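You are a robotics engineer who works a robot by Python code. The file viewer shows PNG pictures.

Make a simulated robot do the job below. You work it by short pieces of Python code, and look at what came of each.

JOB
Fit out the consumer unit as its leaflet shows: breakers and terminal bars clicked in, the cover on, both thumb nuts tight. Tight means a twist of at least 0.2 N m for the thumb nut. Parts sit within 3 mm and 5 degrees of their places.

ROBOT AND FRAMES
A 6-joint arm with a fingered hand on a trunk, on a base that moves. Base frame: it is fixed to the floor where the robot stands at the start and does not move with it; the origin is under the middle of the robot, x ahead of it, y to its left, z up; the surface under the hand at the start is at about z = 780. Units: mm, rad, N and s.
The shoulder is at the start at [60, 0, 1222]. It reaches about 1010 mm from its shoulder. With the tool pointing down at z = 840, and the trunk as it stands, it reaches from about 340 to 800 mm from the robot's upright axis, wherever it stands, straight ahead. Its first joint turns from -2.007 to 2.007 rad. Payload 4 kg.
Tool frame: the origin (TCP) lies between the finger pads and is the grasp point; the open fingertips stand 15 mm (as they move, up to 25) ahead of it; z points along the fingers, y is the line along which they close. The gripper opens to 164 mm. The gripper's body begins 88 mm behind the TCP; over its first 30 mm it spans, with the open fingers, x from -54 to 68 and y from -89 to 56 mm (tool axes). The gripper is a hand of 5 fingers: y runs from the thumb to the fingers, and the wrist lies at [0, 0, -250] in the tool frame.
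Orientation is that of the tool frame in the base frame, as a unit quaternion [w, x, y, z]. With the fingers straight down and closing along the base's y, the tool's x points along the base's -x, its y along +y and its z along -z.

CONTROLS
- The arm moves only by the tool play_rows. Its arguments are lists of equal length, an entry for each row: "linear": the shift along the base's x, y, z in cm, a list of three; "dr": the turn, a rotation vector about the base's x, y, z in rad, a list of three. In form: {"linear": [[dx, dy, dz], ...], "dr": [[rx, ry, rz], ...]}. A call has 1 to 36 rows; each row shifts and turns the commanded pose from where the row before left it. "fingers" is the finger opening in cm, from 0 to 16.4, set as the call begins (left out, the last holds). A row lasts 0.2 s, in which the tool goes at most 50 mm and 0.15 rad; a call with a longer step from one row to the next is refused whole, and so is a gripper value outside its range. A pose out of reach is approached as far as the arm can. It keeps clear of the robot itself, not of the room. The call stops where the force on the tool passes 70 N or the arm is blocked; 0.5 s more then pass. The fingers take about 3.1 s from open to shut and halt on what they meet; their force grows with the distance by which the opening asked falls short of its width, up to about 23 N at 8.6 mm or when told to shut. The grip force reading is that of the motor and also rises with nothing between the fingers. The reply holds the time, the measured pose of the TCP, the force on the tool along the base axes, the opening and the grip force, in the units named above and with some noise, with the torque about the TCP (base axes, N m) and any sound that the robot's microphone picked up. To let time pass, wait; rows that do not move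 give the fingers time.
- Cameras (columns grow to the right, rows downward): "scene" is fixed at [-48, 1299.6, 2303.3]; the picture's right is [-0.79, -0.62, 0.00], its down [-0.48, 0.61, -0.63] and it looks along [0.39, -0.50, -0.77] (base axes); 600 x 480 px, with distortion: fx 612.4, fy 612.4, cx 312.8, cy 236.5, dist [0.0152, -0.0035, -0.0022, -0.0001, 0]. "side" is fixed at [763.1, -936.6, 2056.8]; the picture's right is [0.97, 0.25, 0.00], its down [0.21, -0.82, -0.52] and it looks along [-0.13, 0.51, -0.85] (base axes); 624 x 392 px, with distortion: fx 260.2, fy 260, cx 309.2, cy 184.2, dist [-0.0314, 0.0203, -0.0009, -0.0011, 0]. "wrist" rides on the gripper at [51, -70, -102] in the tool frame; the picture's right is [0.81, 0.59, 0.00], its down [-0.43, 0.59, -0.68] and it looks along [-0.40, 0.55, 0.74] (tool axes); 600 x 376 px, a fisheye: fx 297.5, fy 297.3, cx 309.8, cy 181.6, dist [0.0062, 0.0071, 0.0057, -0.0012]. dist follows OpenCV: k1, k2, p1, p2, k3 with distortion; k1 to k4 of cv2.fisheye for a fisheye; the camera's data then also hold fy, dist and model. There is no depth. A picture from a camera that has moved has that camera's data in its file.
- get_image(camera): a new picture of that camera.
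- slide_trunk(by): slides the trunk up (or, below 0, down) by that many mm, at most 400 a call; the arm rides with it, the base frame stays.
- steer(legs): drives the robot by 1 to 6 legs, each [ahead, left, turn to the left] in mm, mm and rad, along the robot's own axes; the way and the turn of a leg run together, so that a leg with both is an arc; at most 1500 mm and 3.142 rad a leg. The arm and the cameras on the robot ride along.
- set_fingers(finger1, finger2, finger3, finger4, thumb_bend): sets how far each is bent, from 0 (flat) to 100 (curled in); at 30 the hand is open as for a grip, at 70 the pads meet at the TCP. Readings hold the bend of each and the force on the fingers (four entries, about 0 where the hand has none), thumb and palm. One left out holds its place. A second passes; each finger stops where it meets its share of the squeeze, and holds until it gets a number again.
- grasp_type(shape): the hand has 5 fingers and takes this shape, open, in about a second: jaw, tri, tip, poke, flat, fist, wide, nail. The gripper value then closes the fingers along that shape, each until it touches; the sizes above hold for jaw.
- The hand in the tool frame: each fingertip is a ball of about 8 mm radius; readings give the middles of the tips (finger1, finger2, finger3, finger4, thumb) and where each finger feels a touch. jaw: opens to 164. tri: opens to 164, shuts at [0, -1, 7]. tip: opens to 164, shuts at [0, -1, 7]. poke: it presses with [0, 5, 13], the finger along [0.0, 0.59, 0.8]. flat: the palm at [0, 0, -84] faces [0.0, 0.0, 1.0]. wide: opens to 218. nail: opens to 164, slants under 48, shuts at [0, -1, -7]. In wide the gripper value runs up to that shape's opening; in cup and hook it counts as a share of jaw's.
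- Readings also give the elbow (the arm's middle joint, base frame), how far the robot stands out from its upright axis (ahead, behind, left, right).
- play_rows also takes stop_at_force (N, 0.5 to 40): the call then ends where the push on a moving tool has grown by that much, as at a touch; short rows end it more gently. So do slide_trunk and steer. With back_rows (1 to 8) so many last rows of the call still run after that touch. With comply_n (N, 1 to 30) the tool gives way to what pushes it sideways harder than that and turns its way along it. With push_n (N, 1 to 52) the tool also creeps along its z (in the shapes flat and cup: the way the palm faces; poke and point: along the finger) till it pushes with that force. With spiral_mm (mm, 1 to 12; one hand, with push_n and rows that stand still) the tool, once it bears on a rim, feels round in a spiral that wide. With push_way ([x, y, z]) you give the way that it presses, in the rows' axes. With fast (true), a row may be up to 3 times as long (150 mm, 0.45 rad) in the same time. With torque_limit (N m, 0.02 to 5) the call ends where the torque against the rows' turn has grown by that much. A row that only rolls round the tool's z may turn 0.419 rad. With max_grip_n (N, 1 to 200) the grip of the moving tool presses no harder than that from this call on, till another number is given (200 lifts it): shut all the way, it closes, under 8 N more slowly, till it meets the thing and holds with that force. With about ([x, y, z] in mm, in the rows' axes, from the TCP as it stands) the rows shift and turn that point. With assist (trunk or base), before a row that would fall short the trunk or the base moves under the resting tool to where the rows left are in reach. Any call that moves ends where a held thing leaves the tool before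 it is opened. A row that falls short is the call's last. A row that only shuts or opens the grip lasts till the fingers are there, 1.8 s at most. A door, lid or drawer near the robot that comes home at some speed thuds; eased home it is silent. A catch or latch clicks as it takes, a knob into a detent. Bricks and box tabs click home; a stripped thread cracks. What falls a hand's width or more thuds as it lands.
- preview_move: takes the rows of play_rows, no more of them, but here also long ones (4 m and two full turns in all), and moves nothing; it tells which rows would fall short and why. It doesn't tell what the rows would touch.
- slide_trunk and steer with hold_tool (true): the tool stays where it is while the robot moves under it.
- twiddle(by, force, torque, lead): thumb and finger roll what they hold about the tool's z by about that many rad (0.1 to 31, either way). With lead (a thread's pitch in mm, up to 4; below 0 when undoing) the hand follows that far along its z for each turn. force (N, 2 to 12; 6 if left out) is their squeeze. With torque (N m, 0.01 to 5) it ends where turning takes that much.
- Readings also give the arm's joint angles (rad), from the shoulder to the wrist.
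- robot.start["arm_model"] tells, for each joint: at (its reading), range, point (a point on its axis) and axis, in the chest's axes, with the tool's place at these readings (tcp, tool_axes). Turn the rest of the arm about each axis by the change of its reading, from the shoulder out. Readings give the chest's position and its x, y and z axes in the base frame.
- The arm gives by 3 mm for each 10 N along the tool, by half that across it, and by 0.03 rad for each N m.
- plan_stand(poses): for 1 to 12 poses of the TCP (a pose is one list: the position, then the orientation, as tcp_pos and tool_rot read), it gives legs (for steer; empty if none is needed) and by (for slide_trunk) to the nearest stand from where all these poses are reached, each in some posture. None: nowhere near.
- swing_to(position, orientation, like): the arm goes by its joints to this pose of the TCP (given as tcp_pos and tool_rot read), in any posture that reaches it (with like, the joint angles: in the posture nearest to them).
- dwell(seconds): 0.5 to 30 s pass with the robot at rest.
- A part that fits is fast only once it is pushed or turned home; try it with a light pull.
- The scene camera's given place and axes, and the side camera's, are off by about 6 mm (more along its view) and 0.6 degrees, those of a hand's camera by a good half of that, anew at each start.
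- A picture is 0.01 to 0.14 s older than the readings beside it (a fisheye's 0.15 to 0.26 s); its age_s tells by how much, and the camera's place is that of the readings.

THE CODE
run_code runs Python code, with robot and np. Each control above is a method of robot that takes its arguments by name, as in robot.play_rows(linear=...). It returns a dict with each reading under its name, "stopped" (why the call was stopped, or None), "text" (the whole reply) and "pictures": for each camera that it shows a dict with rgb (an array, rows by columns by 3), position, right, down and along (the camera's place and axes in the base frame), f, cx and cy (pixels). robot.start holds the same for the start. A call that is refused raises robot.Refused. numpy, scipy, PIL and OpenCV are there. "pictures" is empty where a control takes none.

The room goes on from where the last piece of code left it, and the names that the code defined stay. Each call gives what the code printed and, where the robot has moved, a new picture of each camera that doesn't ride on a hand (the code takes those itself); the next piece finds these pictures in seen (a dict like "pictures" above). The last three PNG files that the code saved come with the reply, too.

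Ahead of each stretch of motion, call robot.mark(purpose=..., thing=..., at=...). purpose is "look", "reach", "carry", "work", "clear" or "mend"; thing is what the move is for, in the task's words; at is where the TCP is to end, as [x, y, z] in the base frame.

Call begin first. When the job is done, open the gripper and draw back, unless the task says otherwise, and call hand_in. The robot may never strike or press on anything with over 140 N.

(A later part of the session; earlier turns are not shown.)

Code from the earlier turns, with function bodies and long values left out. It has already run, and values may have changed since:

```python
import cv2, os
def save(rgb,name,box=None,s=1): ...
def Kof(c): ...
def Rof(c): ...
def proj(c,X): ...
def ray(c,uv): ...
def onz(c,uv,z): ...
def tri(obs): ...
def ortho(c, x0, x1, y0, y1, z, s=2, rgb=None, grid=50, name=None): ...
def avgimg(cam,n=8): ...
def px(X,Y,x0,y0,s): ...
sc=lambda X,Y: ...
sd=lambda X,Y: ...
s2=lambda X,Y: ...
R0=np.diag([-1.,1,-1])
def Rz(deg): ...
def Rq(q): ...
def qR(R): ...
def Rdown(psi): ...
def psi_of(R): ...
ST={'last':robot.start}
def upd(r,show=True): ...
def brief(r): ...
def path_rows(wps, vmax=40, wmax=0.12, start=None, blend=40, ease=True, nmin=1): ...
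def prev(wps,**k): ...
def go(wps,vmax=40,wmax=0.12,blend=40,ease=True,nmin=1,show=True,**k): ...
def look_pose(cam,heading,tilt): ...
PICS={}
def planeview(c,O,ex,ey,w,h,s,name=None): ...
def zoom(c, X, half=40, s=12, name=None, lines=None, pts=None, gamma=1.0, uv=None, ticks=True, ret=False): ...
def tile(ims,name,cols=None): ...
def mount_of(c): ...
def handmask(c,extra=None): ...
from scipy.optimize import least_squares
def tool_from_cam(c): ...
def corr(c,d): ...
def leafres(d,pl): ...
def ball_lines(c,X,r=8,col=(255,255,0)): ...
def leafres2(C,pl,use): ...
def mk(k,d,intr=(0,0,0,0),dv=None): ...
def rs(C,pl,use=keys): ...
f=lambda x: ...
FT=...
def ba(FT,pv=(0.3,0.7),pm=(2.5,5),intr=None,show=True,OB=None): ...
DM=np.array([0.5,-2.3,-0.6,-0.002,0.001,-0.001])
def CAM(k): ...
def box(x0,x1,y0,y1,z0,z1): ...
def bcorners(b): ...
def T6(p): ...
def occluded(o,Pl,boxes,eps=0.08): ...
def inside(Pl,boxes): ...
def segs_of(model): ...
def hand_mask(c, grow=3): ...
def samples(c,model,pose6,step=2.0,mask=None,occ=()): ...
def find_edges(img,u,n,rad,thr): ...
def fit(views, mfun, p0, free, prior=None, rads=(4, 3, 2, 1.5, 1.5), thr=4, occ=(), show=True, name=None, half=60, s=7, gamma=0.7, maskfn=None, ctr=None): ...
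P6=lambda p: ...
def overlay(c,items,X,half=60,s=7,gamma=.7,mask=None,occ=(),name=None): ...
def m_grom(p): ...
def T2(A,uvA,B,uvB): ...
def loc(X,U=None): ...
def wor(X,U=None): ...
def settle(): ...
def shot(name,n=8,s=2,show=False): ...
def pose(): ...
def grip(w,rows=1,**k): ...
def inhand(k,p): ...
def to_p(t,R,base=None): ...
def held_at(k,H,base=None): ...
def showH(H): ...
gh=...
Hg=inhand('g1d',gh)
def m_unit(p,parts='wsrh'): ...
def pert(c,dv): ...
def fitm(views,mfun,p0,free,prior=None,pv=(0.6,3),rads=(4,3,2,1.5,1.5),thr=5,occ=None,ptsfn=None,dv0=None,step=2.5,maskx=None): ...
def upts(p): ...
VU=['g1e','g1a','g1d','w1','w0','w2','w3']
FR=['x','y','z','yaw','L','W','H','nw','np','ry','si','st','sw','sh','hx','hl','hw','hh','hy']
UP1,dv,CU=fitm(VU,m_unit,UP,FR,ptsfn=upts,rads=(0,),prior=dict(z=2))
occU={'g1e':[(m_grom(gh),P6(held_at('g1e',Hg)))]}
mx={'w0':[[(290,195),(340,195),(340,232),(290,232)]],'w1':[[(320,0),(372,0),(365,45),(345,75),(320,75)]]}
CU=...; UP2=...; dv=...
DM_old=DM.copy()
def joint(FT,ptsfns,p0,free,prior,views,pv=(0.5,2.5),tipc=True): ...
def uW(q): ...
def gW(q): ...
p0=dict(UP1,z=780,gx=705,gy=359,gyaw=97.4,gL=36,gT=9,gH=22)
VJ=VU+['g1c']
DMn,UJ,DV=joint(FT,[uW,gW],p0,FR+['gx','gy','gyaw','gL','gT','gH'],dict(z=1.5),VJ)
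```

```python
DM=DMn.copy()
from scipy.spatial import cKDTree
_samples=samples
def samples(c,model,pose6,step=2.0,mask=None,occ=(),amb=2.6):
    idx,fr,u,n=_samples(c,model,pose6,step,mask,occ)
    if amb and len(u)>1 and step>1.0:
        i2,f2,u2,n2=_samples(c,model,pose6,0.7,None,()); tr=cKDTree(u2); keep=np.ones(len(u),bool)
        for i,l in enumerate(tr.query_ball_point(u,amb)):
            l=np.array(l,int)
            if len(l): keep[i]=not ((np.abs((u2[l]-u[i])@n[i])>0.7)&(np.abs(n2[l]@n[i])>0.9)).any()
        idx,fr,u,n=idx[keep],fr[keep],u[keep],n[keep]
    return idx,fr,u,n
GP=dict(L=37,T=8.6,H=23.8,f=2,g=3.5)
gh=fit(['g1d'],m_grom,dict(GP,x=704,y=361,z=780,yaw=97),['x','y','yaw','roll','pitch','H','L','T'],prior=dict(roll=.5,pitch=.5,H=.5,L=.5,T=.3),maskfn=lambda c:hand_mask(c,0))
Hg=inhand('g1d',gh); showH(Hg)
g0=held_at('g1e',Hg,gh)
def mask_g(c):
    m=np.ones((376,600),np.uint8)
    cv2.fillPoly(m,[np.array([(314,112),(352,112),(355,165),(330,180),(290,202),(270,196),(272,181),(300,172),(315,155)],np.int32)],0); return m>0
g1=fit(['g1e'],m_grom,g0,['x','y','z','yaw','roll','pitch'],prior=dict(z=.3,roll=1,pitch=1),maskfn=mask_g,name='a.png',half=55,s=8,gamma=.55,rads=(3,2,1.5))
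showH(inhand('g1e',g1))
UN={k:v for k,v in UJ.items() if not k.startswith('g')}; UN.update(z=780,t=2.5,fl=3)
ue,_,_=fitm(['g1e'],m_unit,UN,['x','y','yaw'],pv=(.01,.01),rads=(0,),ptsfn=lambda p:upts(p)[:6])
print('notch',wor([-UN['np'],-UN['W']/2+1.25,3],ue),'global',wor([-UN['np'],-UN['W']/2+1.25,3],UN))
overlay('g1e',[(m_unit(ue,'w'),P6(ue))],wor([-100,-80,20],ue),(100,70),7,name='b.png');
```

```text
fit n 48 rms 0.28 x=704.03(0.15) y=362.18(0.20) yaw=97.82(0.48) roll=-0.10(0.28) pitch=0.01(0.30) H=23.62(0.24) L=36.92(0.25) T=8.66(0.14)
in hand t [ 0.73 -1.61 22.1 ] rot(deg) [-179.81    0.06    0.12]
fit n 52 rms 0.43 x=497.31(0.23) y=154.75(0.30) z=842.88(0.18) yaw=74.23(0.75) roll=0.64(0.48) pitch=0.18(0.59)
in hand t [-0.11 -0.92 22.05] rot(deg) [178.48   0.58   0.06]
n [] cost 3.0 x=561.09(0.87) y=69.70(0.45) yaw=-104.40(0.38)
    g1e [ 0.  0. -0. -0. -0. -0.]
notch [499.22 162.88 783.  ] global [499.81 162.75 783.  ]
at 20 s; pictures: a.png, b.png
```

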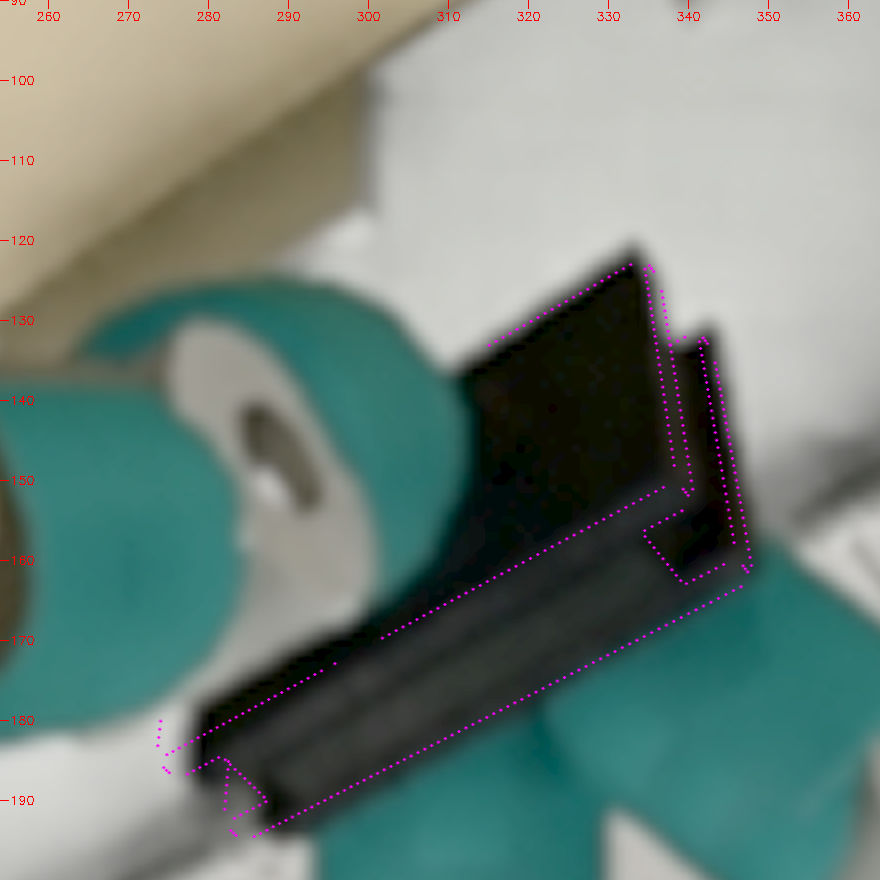

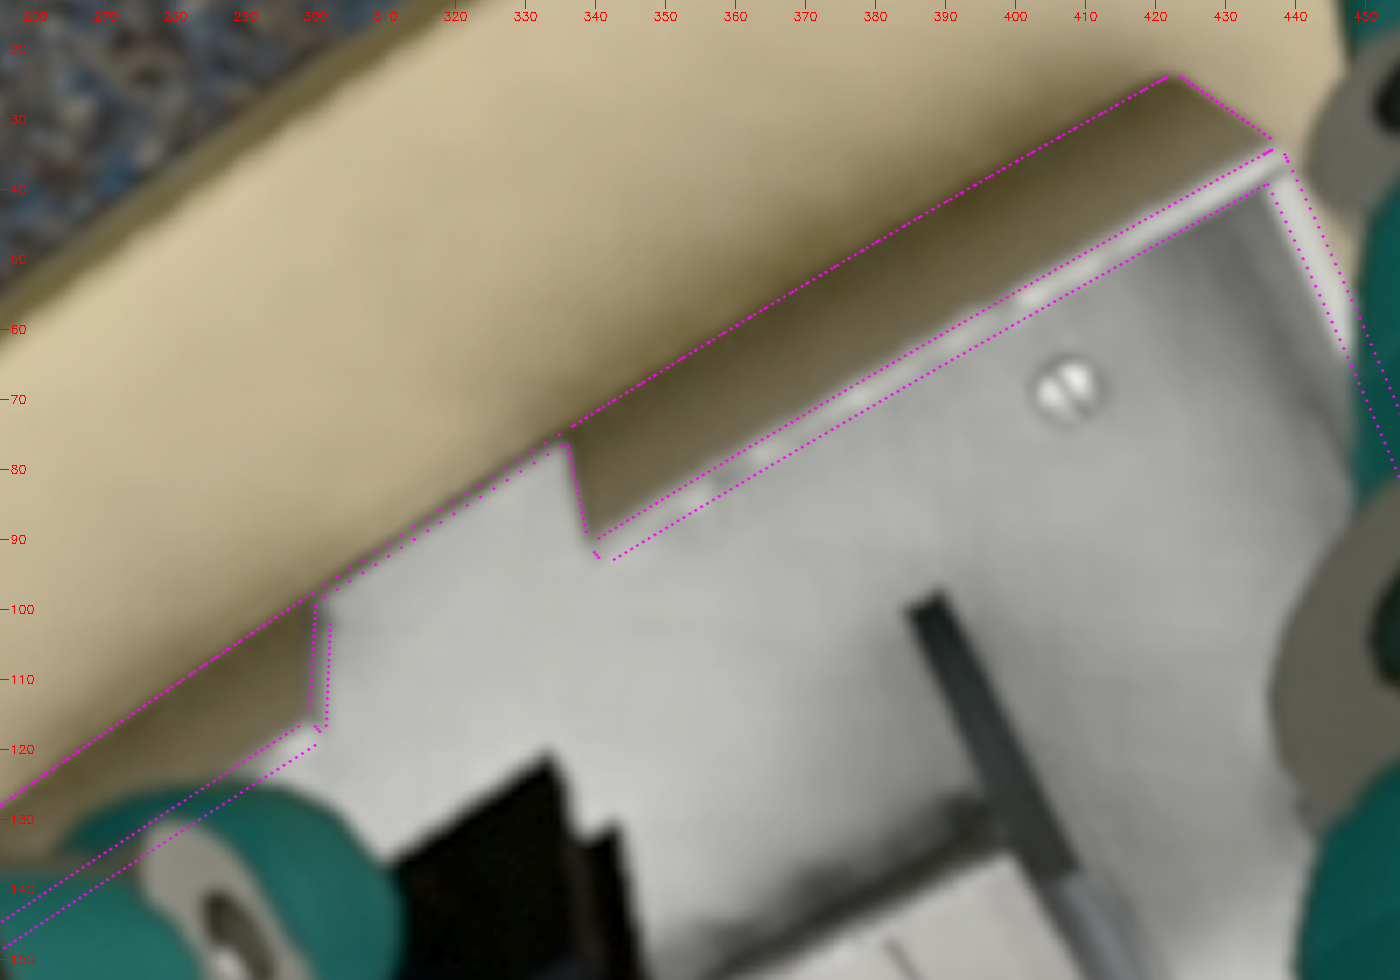

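```python
def pfit(obs,p0,free,prior=None,sig=0.5,show=True):
    # obs(p) -> list of (view, local point, uv)
    p=dict(roll=0,pitch=0); p.update(p0); prior=prior or {}
    def f(x):
        q=dict(p); q.update(zip(free,x)); t,R=T6(P6(q))
        return np.r_[np.ravel([proj(CAM(k),R@np.array(X,float)+t)-uv for k,X,uv in obs(q)])/sig,[(q[k]-p[k])/prior.get(k,30) for k in free]]
    s=least_squares(f,[p[k] for k in free]); sd=np.sqrt(np.diag(np.linalg.pinv(s.jac.T@s.jac))); p.update(zip(free,s.x))
    if show: print('pfit',' '.join('%s=%.2f(%.2f)'%(k,p[k],sd[i]) for i,k in enumerate(free)),'res',(s.fun[:-len(free)]*sig).round(1).tolist())
    return {k:float(v) for k,v in p.items()}
def gobs(k,pts):
    def f(p):
        L,T,H,ff=p['L']/2,p['T']/2,p['H'],p['f']
        Xs=[(L,T,0),(L,-T+ff,0),(L,-T,H),(-L,T,H),(-L,-T,H),(-L,T,0)]
        return [(k,X,uv) for X,uv in zip(Xs,pts) if uv is not None]
    return f
gd=pfit(gobs('g1d',[(333.3,120.5),(341.3,131),(348,159.3),(274.3,184),(285.3,193.8)]),gh,['x','y','yaw','L','T','H'])
showH(inhand('g1d',gd))
g1=pfit(gobs('g1e',[(333.2,119.8),(342.6,130.3),(348.3,160),(277.3,186),(287,195.8)]),held_at('g1e',inhand('g1d',gd),gd),['x','y','z','yaw','roll','pitch'],dict(z=.5,roll=3,pitch=3))
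Hg=inhand('g1e',g1); showH(Hg)
overlay('g1e',[(m_grom(g1),P6(g1))],P6(g1)[:3],55,8,.55,name='a.png');
```

```text
pfit x=705.00(0.27) y=361.47(0.20) yaw=98.31(0.50) L=37.23(0.36) T=9.08(0.28) H=22.14(0.46) res [0.2, 0.5, -0.1, -0.5, -0.1, 0.0, -0.4, -0.3, 0.4, 0.3]
in hand t [-0.1  -0.74 22.1 ] rot(deg) [-179.32    0.06    0.11]
pfit x=498.00(0.32) y=155.21(0.32) z=843.15(0.40) yaw=79.28(0.76) roll=1.25(1.00) pitch=-1.25(0.80) res [0.4, 1.0, -0.7, -0.4, 0.1, -0.1, -1.3, -0.2, 1.4, -0.3]
in hand t [ 0.51 -0.36 21.78] rot(deg) [-176.47    1.18   -1.36]
at 20 s; pictures: a.png
```

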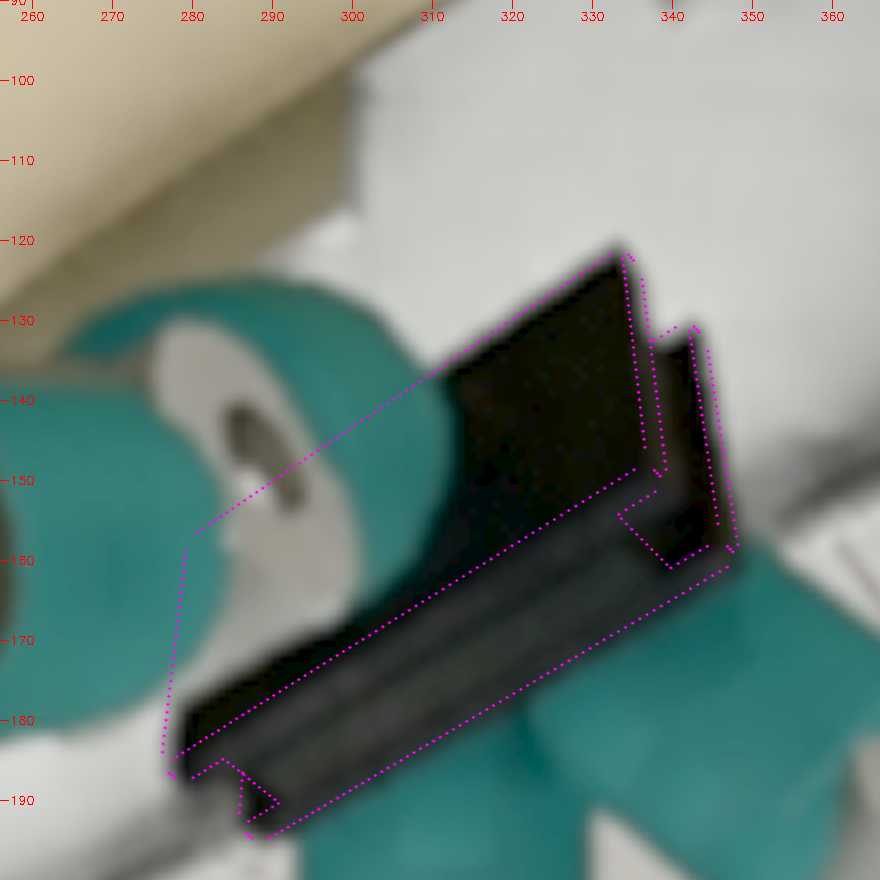

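```python
AZ=np.radians([-18,54,126,198,270])
def joint_rz(k,uv,i,off):
    c=CAM(k); p,R=tool_from_cam(c); o=R.T@(c['position']-p); d=R.T@ray(c,uv); e=np.array([np.cos(AZ[i]),np.sin(AZ[i]),0]); n=np.cross([0,0,1],e); n*=np.sign(n@o)
    X=o+d*(off-n@o)/(n@d); return np.array([X@e,X[2]])
print('f2 closed',joint_rz('g1e',(378,189),1,8.5),joint_rz('g1e',(419,241),1,9.5))
print('thumb closed',joint_rz('g1e',(289,147),4,9),joint_rz('g1e',(241,147),4,11))
print('thumb r43',joint_rz('g1a',(244.5,103),4,9),joint_rz('g1a',(186,110),4,11))
print('f2 r43',joint_rz('g1a',(423,202),1,8.5))
print('thumb r90',joint_rz('w1',(173.5,33.5),4,9),joint_rz('w1',(162.5,100),4,11))
print('f1 r90',joint_rz('w0',(446,33.5),0,8.5),joint_rz('w0',(462.5,100),0,9.5))
print('f1 flat',joint_rz('w1',(500,5),0,8.5),joint_rz('w1',(487.5,93.5),0,9.5))
print(PICS['g1e']['state']['fingertips'])
d=np.abs(PICS['g1d']['rgb'].astype(int)-PICS['g1e']['rgb']).astype(np.uint8)
a=zoom(CAM('g1d'),None,50,8,uv=(312,158),gamma=.45); b=zoom(CAM('g1e'),None,50,8,uv=(312,158),gamma=.45)
tile([a,b],'a.png')
```

```text
f2 closed [ 29.76 -10.39] [ 43.87 -38.28]
thumb closed [ 26.46 -16.17] [ 48.14 -41.89]
thumb r43 [ 50.83 -17.37] [ 66.65 -46.78]
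f2 r43 [ 55.16 -11.78]
thumb r90 [ 84.4  -18.95] [ 72.72 -50.28]
f1 r90 [ 84.04 -17.47] [ 72.87 -49.06]
f1 flat [101.03 -28.92] [ 78.26 -53.57]
[[96.3, -31.6, 3.1], [7.6, 11.7, 6.1], [-7.8, 12.0, 6.1], [-89.4, -28.6, 5.4], [0.2, -14.1, 5.7]]
at 20 s; pictures: a.png
```

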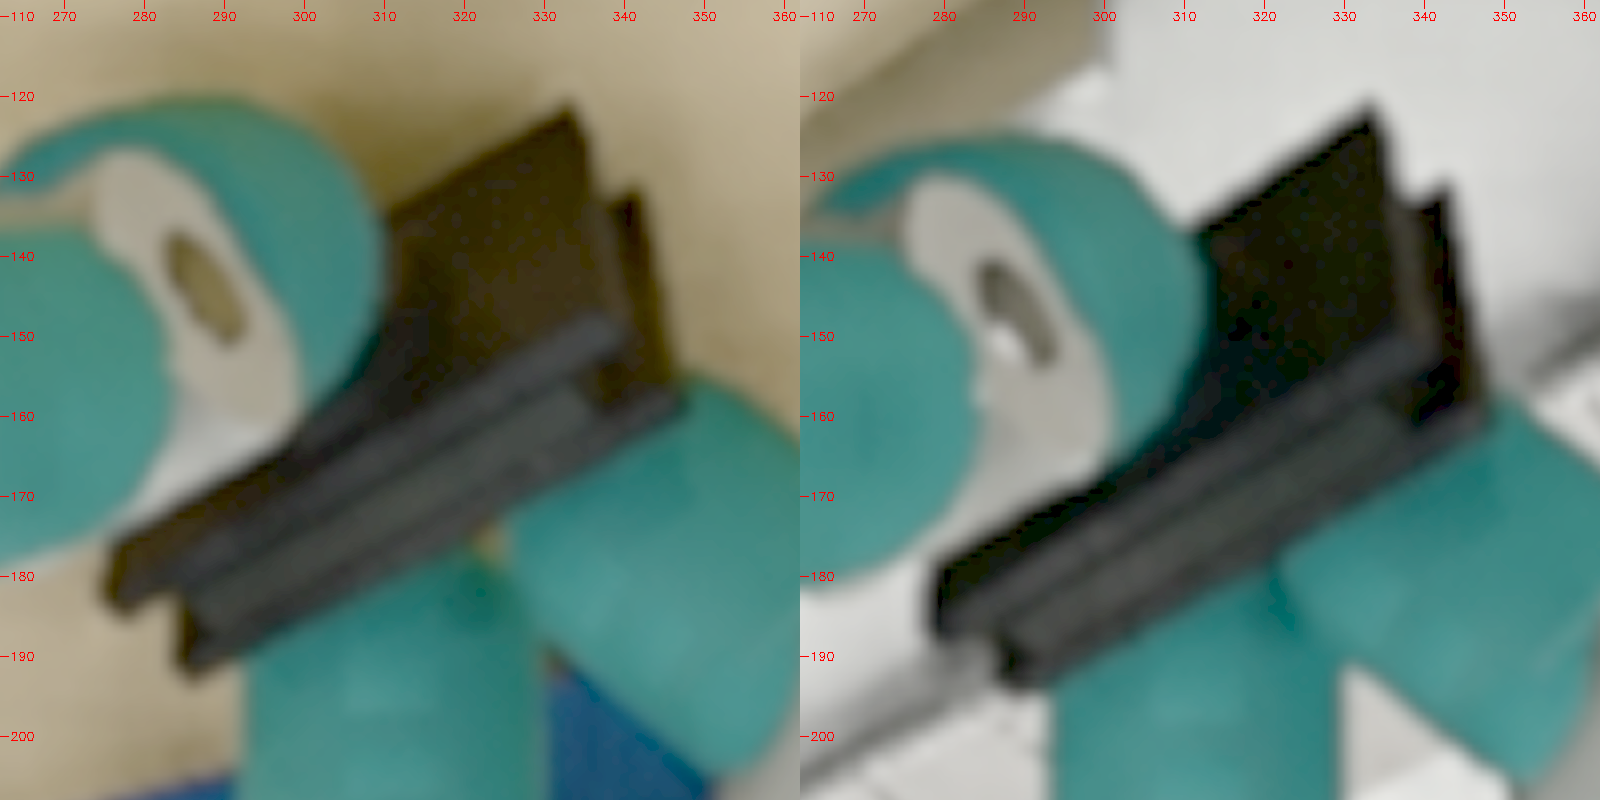

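```python
def tool_for(H,t,R):  # tool pose that puts the held part at (t,R)
    Rt=R@H[1].T; return np.asarray(t,float)-Rt@H[0],Rt
def Hmake(t,yaw,roll=0,pitch=0): return np.array(t,float),R0@T6([0,0,0,yaw,roll,pitch])[1]
Hg=Hmake([0.4,-0.5,21.8],181,0.8,-0.5)
tn=wor([-UN['np'],-UN['W']/2+1.25,0],ue)
pt,Rt=tool_for(Hg,tn+[0,0,30.5],Rz(75.7)); print(pt,psi_of(Rt))
go([(pt,Rt)],vmax=10)
print(ST['last']['fingertips'])
shot('g1f')
overlay('g1f',[(m_unit(ue,'w'),P6(ue)),(m_grom(g1),P6(held_at('g1f',Hg)))],tn+[0,0,25],(90,65),8,.6,name='a.png');
```

```text
[499.35 162.62 832.31] -105.30006151943807
t 20.9 tcp [499.2 164.  833.1] psi -105.2 z [ 0.01 -0.01 -1.  ] F [-0.1  0.7  0.3] M [-0.02 -0.02  0.02] open 15.5 grip 16.2 ff [0.1, 8.9, 7.7, 0.1, 16.7, 0.0] stop None
   >> touch: [-, [8.3, 7.4, 6.4], [-4.5, 7.6, 6.8], -, [0.7, -9.4, 6.6]] | joints allow a turn about the tool's z of: [2.269, -3.665]
[[96.3, -31.6, 3.1], [7.6, 11.7, 6.1], [-7.8, 12.0, 6.1], [-89.4, -28.6, 5.4], [0.2, -14.1, 5.7]]
g1f rest tcp [499.7  162.71 832.07] psi -105.33 z [ 11.3 -13.9]
at 21 s; pictures: scene, side, a.png
```

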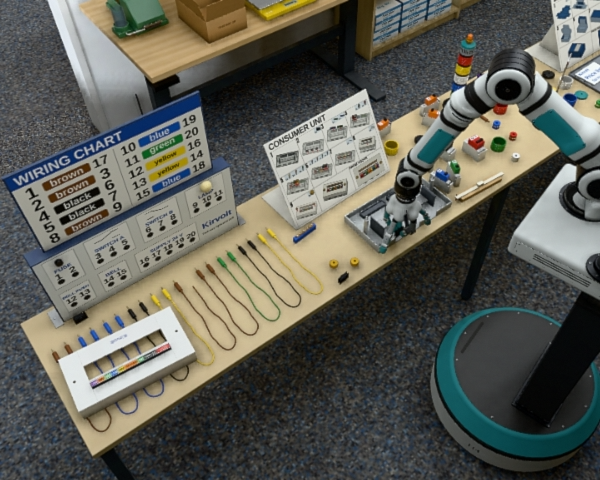

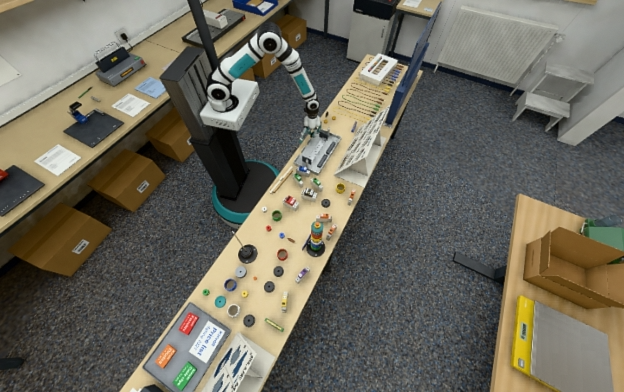

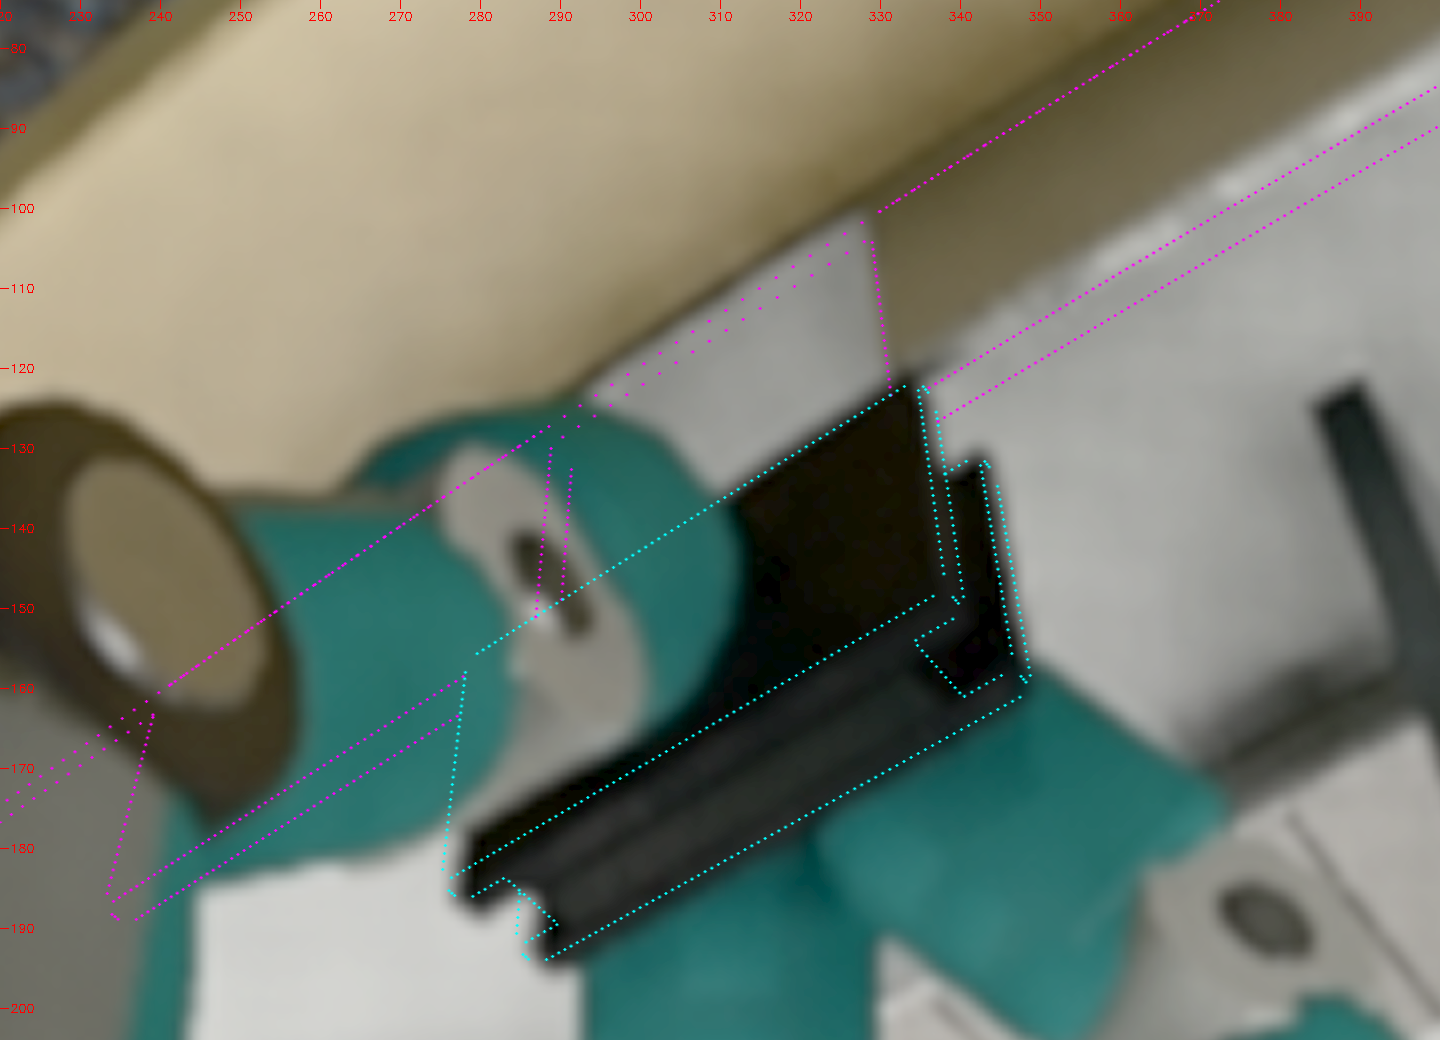

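```python
zoom(CAM('g1f'),None,(125,130),5,'b.png',uv=(350,170));
mw=lambda p:m_unit(p,'ws')
def held_occ(k,H,m): return [(m,P6(held_at(k,H)))]
uf,_,_=fitm(['g1f'],mw,dict(ue,x=ue['x']-1.8),['x','y','yaw'],pv=(.01,.01),rads=(3,2,1.5),occ={'g1f':held_occ('g1f',Hg,m_grom(g1))})
print(wor([-UN['np'],-UN['W']/2+1.25,0],uf),tn,P6(held_at('g1f',Hg)))
uf2,_,_=fitm(['g1f'],mw,uf,['x','y','z','yaw'],pv=(.01,.01),rads=(3,2,1.5),occ={'g1f':held_occ('g1f',Hg,m_grom(g1))})
overlay('g1f',[(m_unit(uf,'wsh'),P6(uf))],wor([-70,-40,20]),(125,130),5,.8,name='a.png');
```

```text
b.png origin (225, 40) scale 5
n [224] cost 9.4 x=558.68(0.70) y=70.10(0.19) yaw=-104.34(0.29)
    g1f [ 0. -0. -0.  0. -0. -0.]
[496.71 163.21 780.  ] [499.22 162.88 780.  ] [np.float64(499.57513207471635), np.float64(162.92183206805933), np.float64(810.2607020838738), np.float64(75.66768272685844), np.float64(-0.026714887675579203), np.float64(0.11228444266353611)]
n [242] cost 14.6 x=559.73(0.67) y=70.49(0.26) z=778.72(0.85) yaw=-104.22(0.30)
    g1f [-0. -0.  0.  0. -0. -0.]
at 21 s; pictures: b.png, a.png
```

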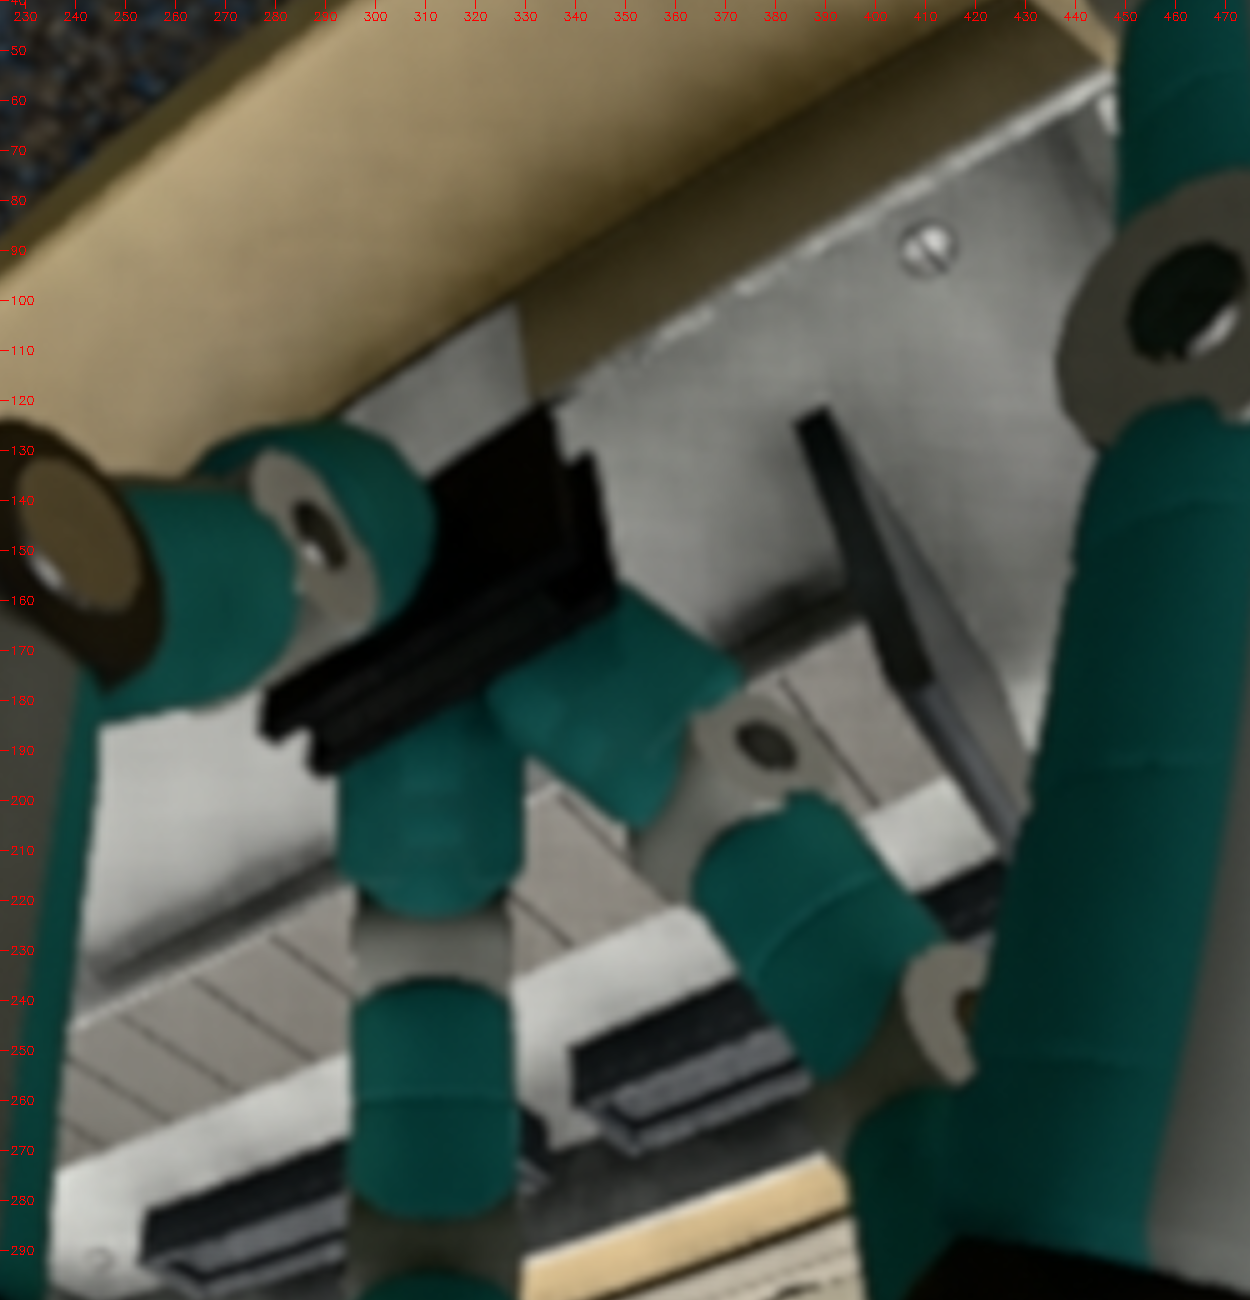

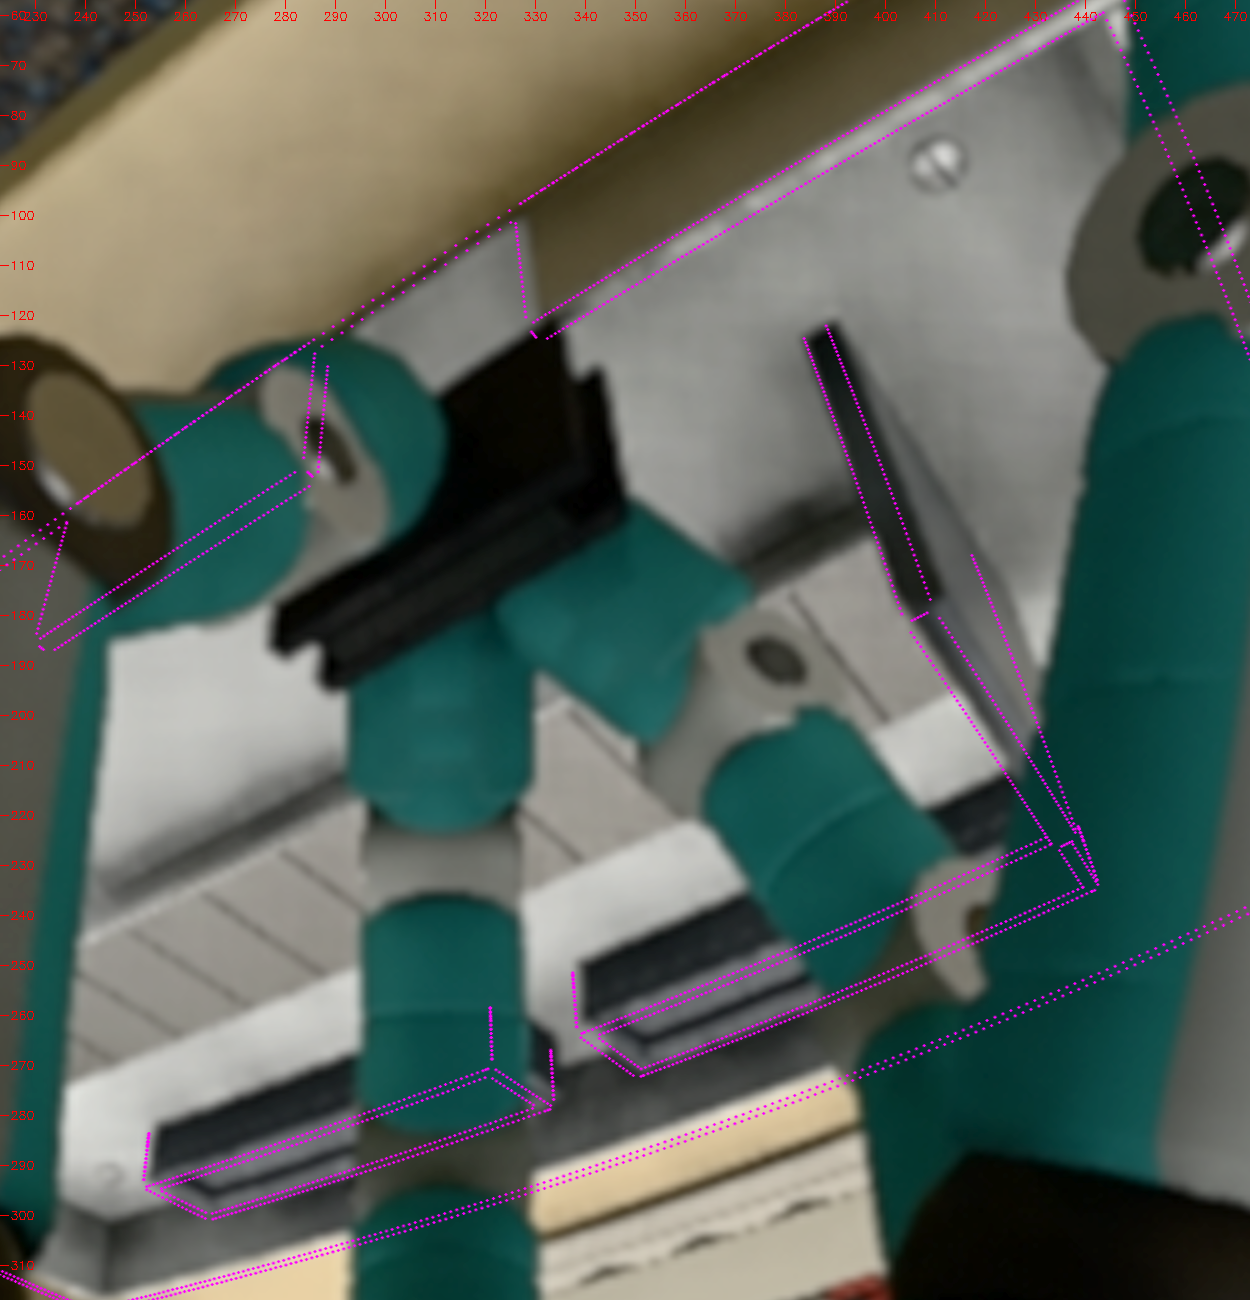

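```python
upts0=upts
def upts(p):
    L,W,H,t,fl=p['L']/2,p['W']/2,p['H'],p['t'],p['fl']; n=p['nw']/2; q=p['np']; si,so=p['si'],p['si']+p['st']; sf=p['ry']-p['sw']/2; sb=p['ry']+p['sw']/2
    hx,hl,hw,hh,hy=p['hx'],p['hl']/2,p['hw']/2,p['hh'],p['hy']
    return upts0(p)+[('g1f',(-q-n,-W,fl),(328.6,100.6)),('g1f',(-q-n,-W,H),(331.4,120.6)),('g1f',(-L,-W,H),(447.8,53.0)),('g1f',(-si,sf,fl),(384,124.8)),('g1f',(-so,sf,fl),(390.6,121)),
     ('g1f',(-si,sf,p['sh']),(406.6,178.4)),('g1f',(-so,sf,p['sh']),(412.4,175.6)),('g1f',(-hx+hl,hy-hw,fl),(339,249.4)),('g1f',(-hx+hl,hy-hw,hh),(340.2,262.4)),('g1f',(-hx+hl,hy+hw,hh),(351.6,272)),
     ('g1f',(hx+hl,hy-hw,fl),(254.2,282.6)),('g1f',(hx+hl,hy-hw,hh),(253.4,293.6))]
FT['screwFL']={'g1e':(407.3,68.8),'g1f':(410.6,89.6)}
FT['screwR'].update({'g1e':(248.2,272),'g1f':(245,292.3)})
DMk=DM.copy(); DM=DM_old.copy()
DMn2,UJ2,DV=joint(FT,[uW,gW],dict(UJ,z=780),FR+['gx','gy','gyaw','gL','gT','gH'],dict(z=1.5),VJ+['g1f'],pv=(0.9,3))
DM=DMk
UN2={k:v for k,v in UJ2.items() if not k.startswith('g')}
for k in ('g1e','g1f'):
    uf=pfit(lambda p:[o for o in upts(p) if o[0]==k],dict(UN2,roll=0,pitch=0),['x','y','z','yaw','roll','pitch'],dict(roll=.25,pitch=.25),show=True)
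    print(k,'notch top',wor([-uf['np'],-uf['W']/2+1.25,uf['H']],uf))
print(np.array(P6(held_at('g1f',Hg))))
```

```text
cost 124.25582332511384 mount [ 1.94 -5.26 -4.88 -4.01 -3.6  -7.56] [0.69 0.89 1.05 2.14 2.11 2.1 ]
x=561.97(0.88) y=70.35(0.74) z=779.69(0.99) yaw=-104.26(0.13) L=317.95(0.89) W=168.54(0.60) H=26.53(0.35) nw=30.17(0.41) np=74.61(0.45) ry=-25.94(0.41) si=109.30(0.46) st=3.63(0.29) sw=47.03(0.63) sh=54.24(0.41) hx=57.19(0.29) hl=95.68(0.69) hw=21.35(0.55) hh=17.41(0.45) hy=60.28(0.41) gx=704.47(1.01) gy=360.99(0.79) gyaw=97.16(0.51) gL=37.24(0.39) gT=8.38(0.46) gH=23.91(0.80)
    g1e [-0.11  0.4  -0.51  1.43 -1.21  0.74]
    g1a [-0.17  0.02  0.37 -0.5   0.88 -3.14]
    g1d [-0.48 -0.36  0.42  0.28  1.94  0.02]
    w1 [ 0.57 -0.43 -0.37 -0.31  2.28 -0.78]
    w0 [-0.33 -0.07 -0.09 -0.41 -0.86 -1.85]
    w2 [-0.57  0.09 -0.53 -2.73 -2.51  4.48]
    w3 [-0.47  0.16 -0.64 -1.07  1.81 -0.63]
    g1c [ 0.78  0.98  0.15  0.32 -2.27 -0.76]
    g1f [ 0.78 -0.82  1.31  1.64 -2.15 -0.04]
pfit x=561.22(0.21) y=70.04(0.16) z=780.04(0.30) yaw=-104.28(0.07) roll=-0.32(0.15) pitch=-0.04(0.12) res [-0.7, -0.3, 0.8, -0.1, 0.0, 1.0, 0.4, 0.4, 0.2, -0.4, -0.5, 0.5, -0.2, -0.4, 1.3, -0.6, 0.1, -0.0, -0.2, -0.9, -0.7, 0.0, 0.4, -0.5, -0.3, 0.8, -0.5, -0.5, 0.1, 1.4, -0.1, -0.4]
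g1e notch top [499.32 162.81 807.  ]
pfit x=560.40(0.25) y=70.93(0.19) z=778.19(0.29) yaw=-104.41(0.08) roll=-0.09(0.15) pitch=-0.22(0.13) res [0.3, -0.3, 0.2, 0.4, -0.5, -0.1, 1.5, -0.9, -0.2, 0.1, -0.7, 0.5, -0.2, 0.0, -0.0, 0.5, -0.2, 0.3, 0.1, -0.7, 0.1, 0.0, -0.3, 0.2]
g1f notch top [498.61 163.93 804.55]
[499.58 162.92 810.26  75.67  -0.03   0.11]
at 21 s; pictures: none, as the robot has not moved
```

```python
def rows(ds,drs=None,**k):
    lin=(np.array(ds,float)/10).tolist()
    return upd(robot.play_rows(linear=lin,dr=drs if drs is not None else [[0,0,0]]*len(lin),**k))
robot.mark(purpose='work',thing='grommet',at=[498.5,163.7,804])
r=rows([[-0.6,0.6,-1],[-0.4,0.4,-1.5]]+[[0,0,-1.5]]*4+[[0,0,-2.5]]*9,stop_at_force=6)
shot('g1g')
zoom(CAM('g1g'),None,(110,90),6,'a.png',uv=(330,160),gamma=.6);
```

```text
t 22.7 tcp [500.  163.6 829.4] psi -105.2 z [ 0.01 -0.01 -1.  ] F [ 0.  -1.5  2.8] M [ 0.01  0.01 -0.01] open 15.5 grip 22.8 ff [0.0, 11.6, 11.1, 0.0, 22.5, 0.0] stop stopped in row 6: the force on the tool changed by as much as was asked; the commanded pose now lies on the row's line, as far along as the tool got
   >> touch: [-, [6.5, 6.9, 5.1], [-5.4, 7.6, 8.2], -, [-0.2, -9.1, 5.6]] | joints allow a turn about the tool's z of: [2.269, -3.665] | stopped in row 6: the force on the tool changed by as much as was asked; the commanded pose now lies on the row's line, as far along as the tool got
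g1g rest tcp [498.71 164.59 829.86] psi -105.29 z [12.9 -9.6]
a.png origin (220, 70) scale 6
at 23 s; pictures: scene, side, a.png
```

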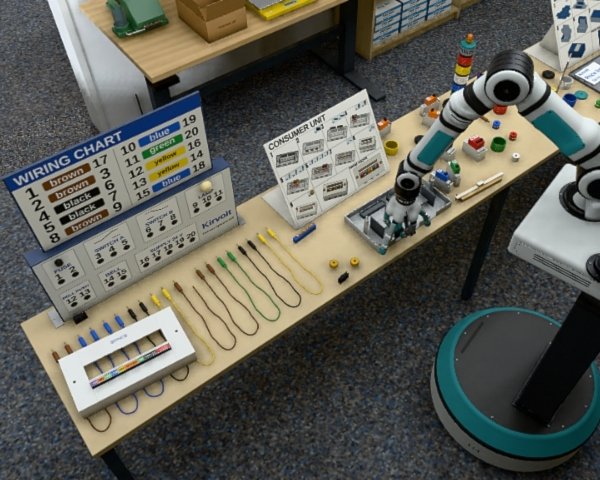

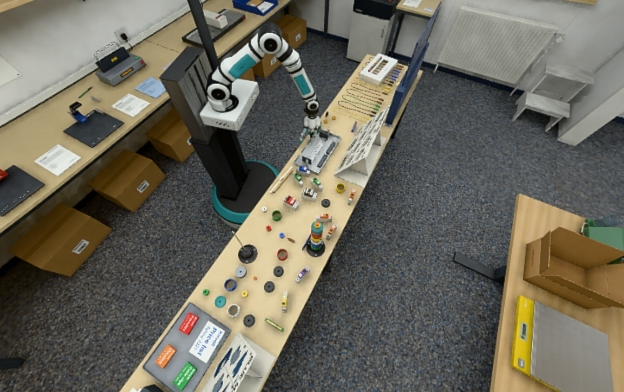

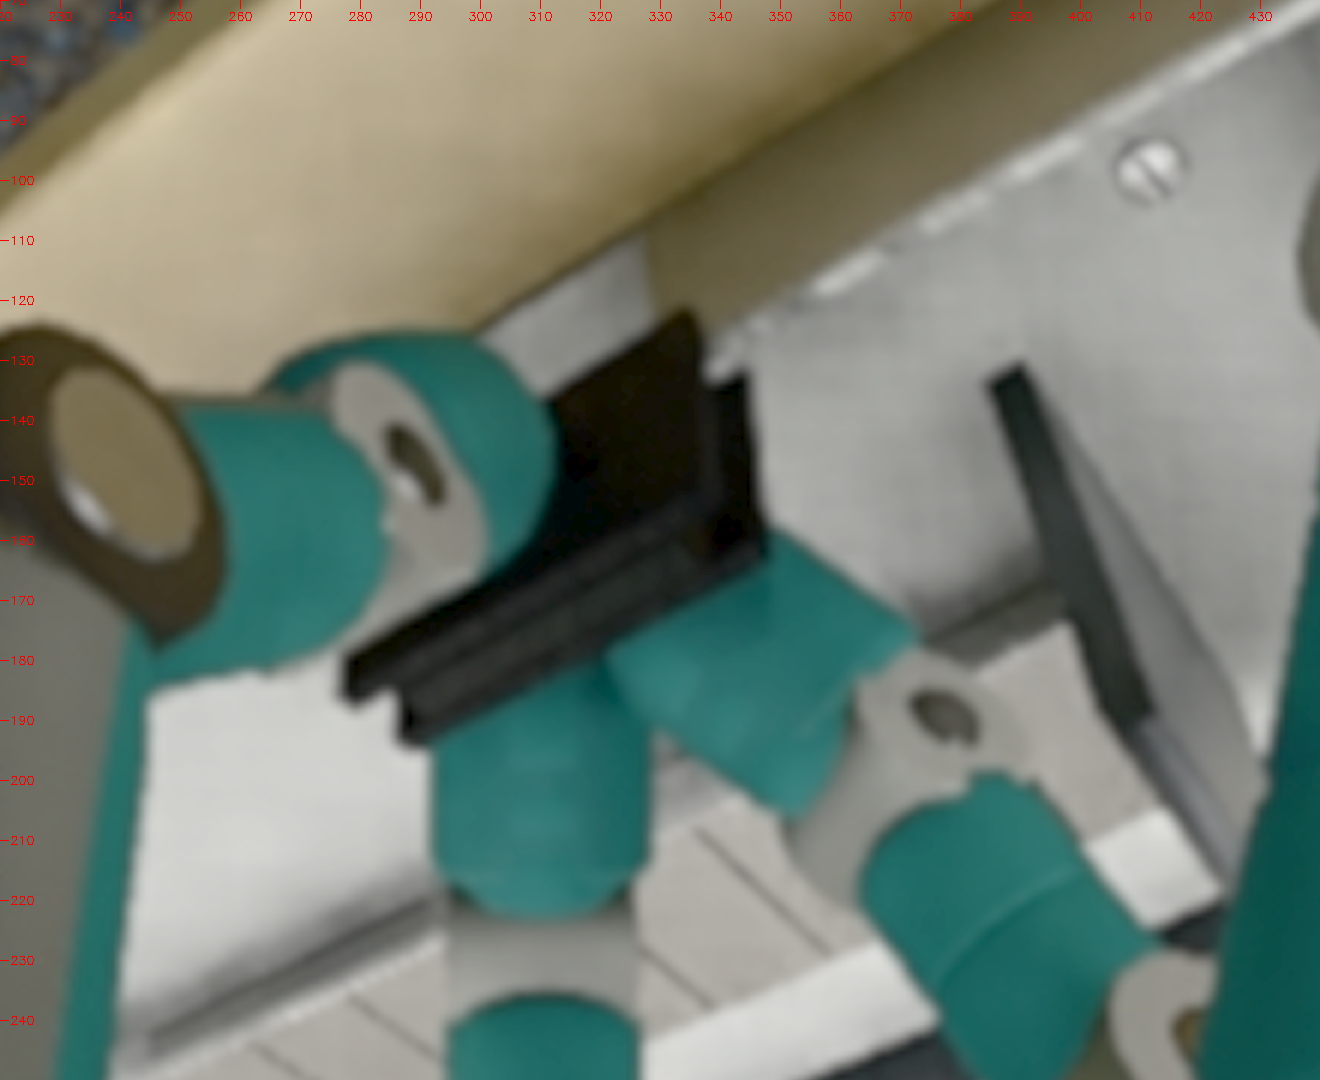

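```python
Ru=Rz(-104.3); eu,ev=Ru[:,0],Ru[:,1]; ez=np.array([0,0,1.])
r=rows([eu*0.8+ez*0.5,eu*0.7]+[-ez*1.2]*4+[-ez*2.5]*9,stop_at_force=7)
shot('g1h')
zoom(CAM('g1h'),None,(110,90),6,'a.png',uv=(330,160),gamma=.6);
```

```text
t 24.6 tcp [497.3 162.7 827.6] psi -105.2 z [ 0.01 -0.01 -1.  ] F [-0.4 -1.3  3.7] M [ 0.01 -0.02 -0.02] open 15.6 grip 22.6 ff [0.1, 12.2, 12.7, 0.1, 22.3, 0.1] stop stopped in row 7: the force on the tool changed by as much as was asked; the commanded pose now lies on the row's line, as far along as the tool got
   >> touch: [-, [6.8, 7.2, 4.7], [-6.1, 7.0, 6.1], -, [-0.2, -9.3, 5.9]] | joints allow a turn about the tool's z of: [2.269, -3.665] | stopped in row 7: the force on the tool changed by as much as was asked; the commanded pose now lies on the row's line, as far along as the tool got
g1h rest tcp [498.04 161.57 827.69] psi -105.25 z [ 12.8 -13.1]
a.png origin (220, 70) scale 6
at 25 s; pictures: scene, side, a.png
```

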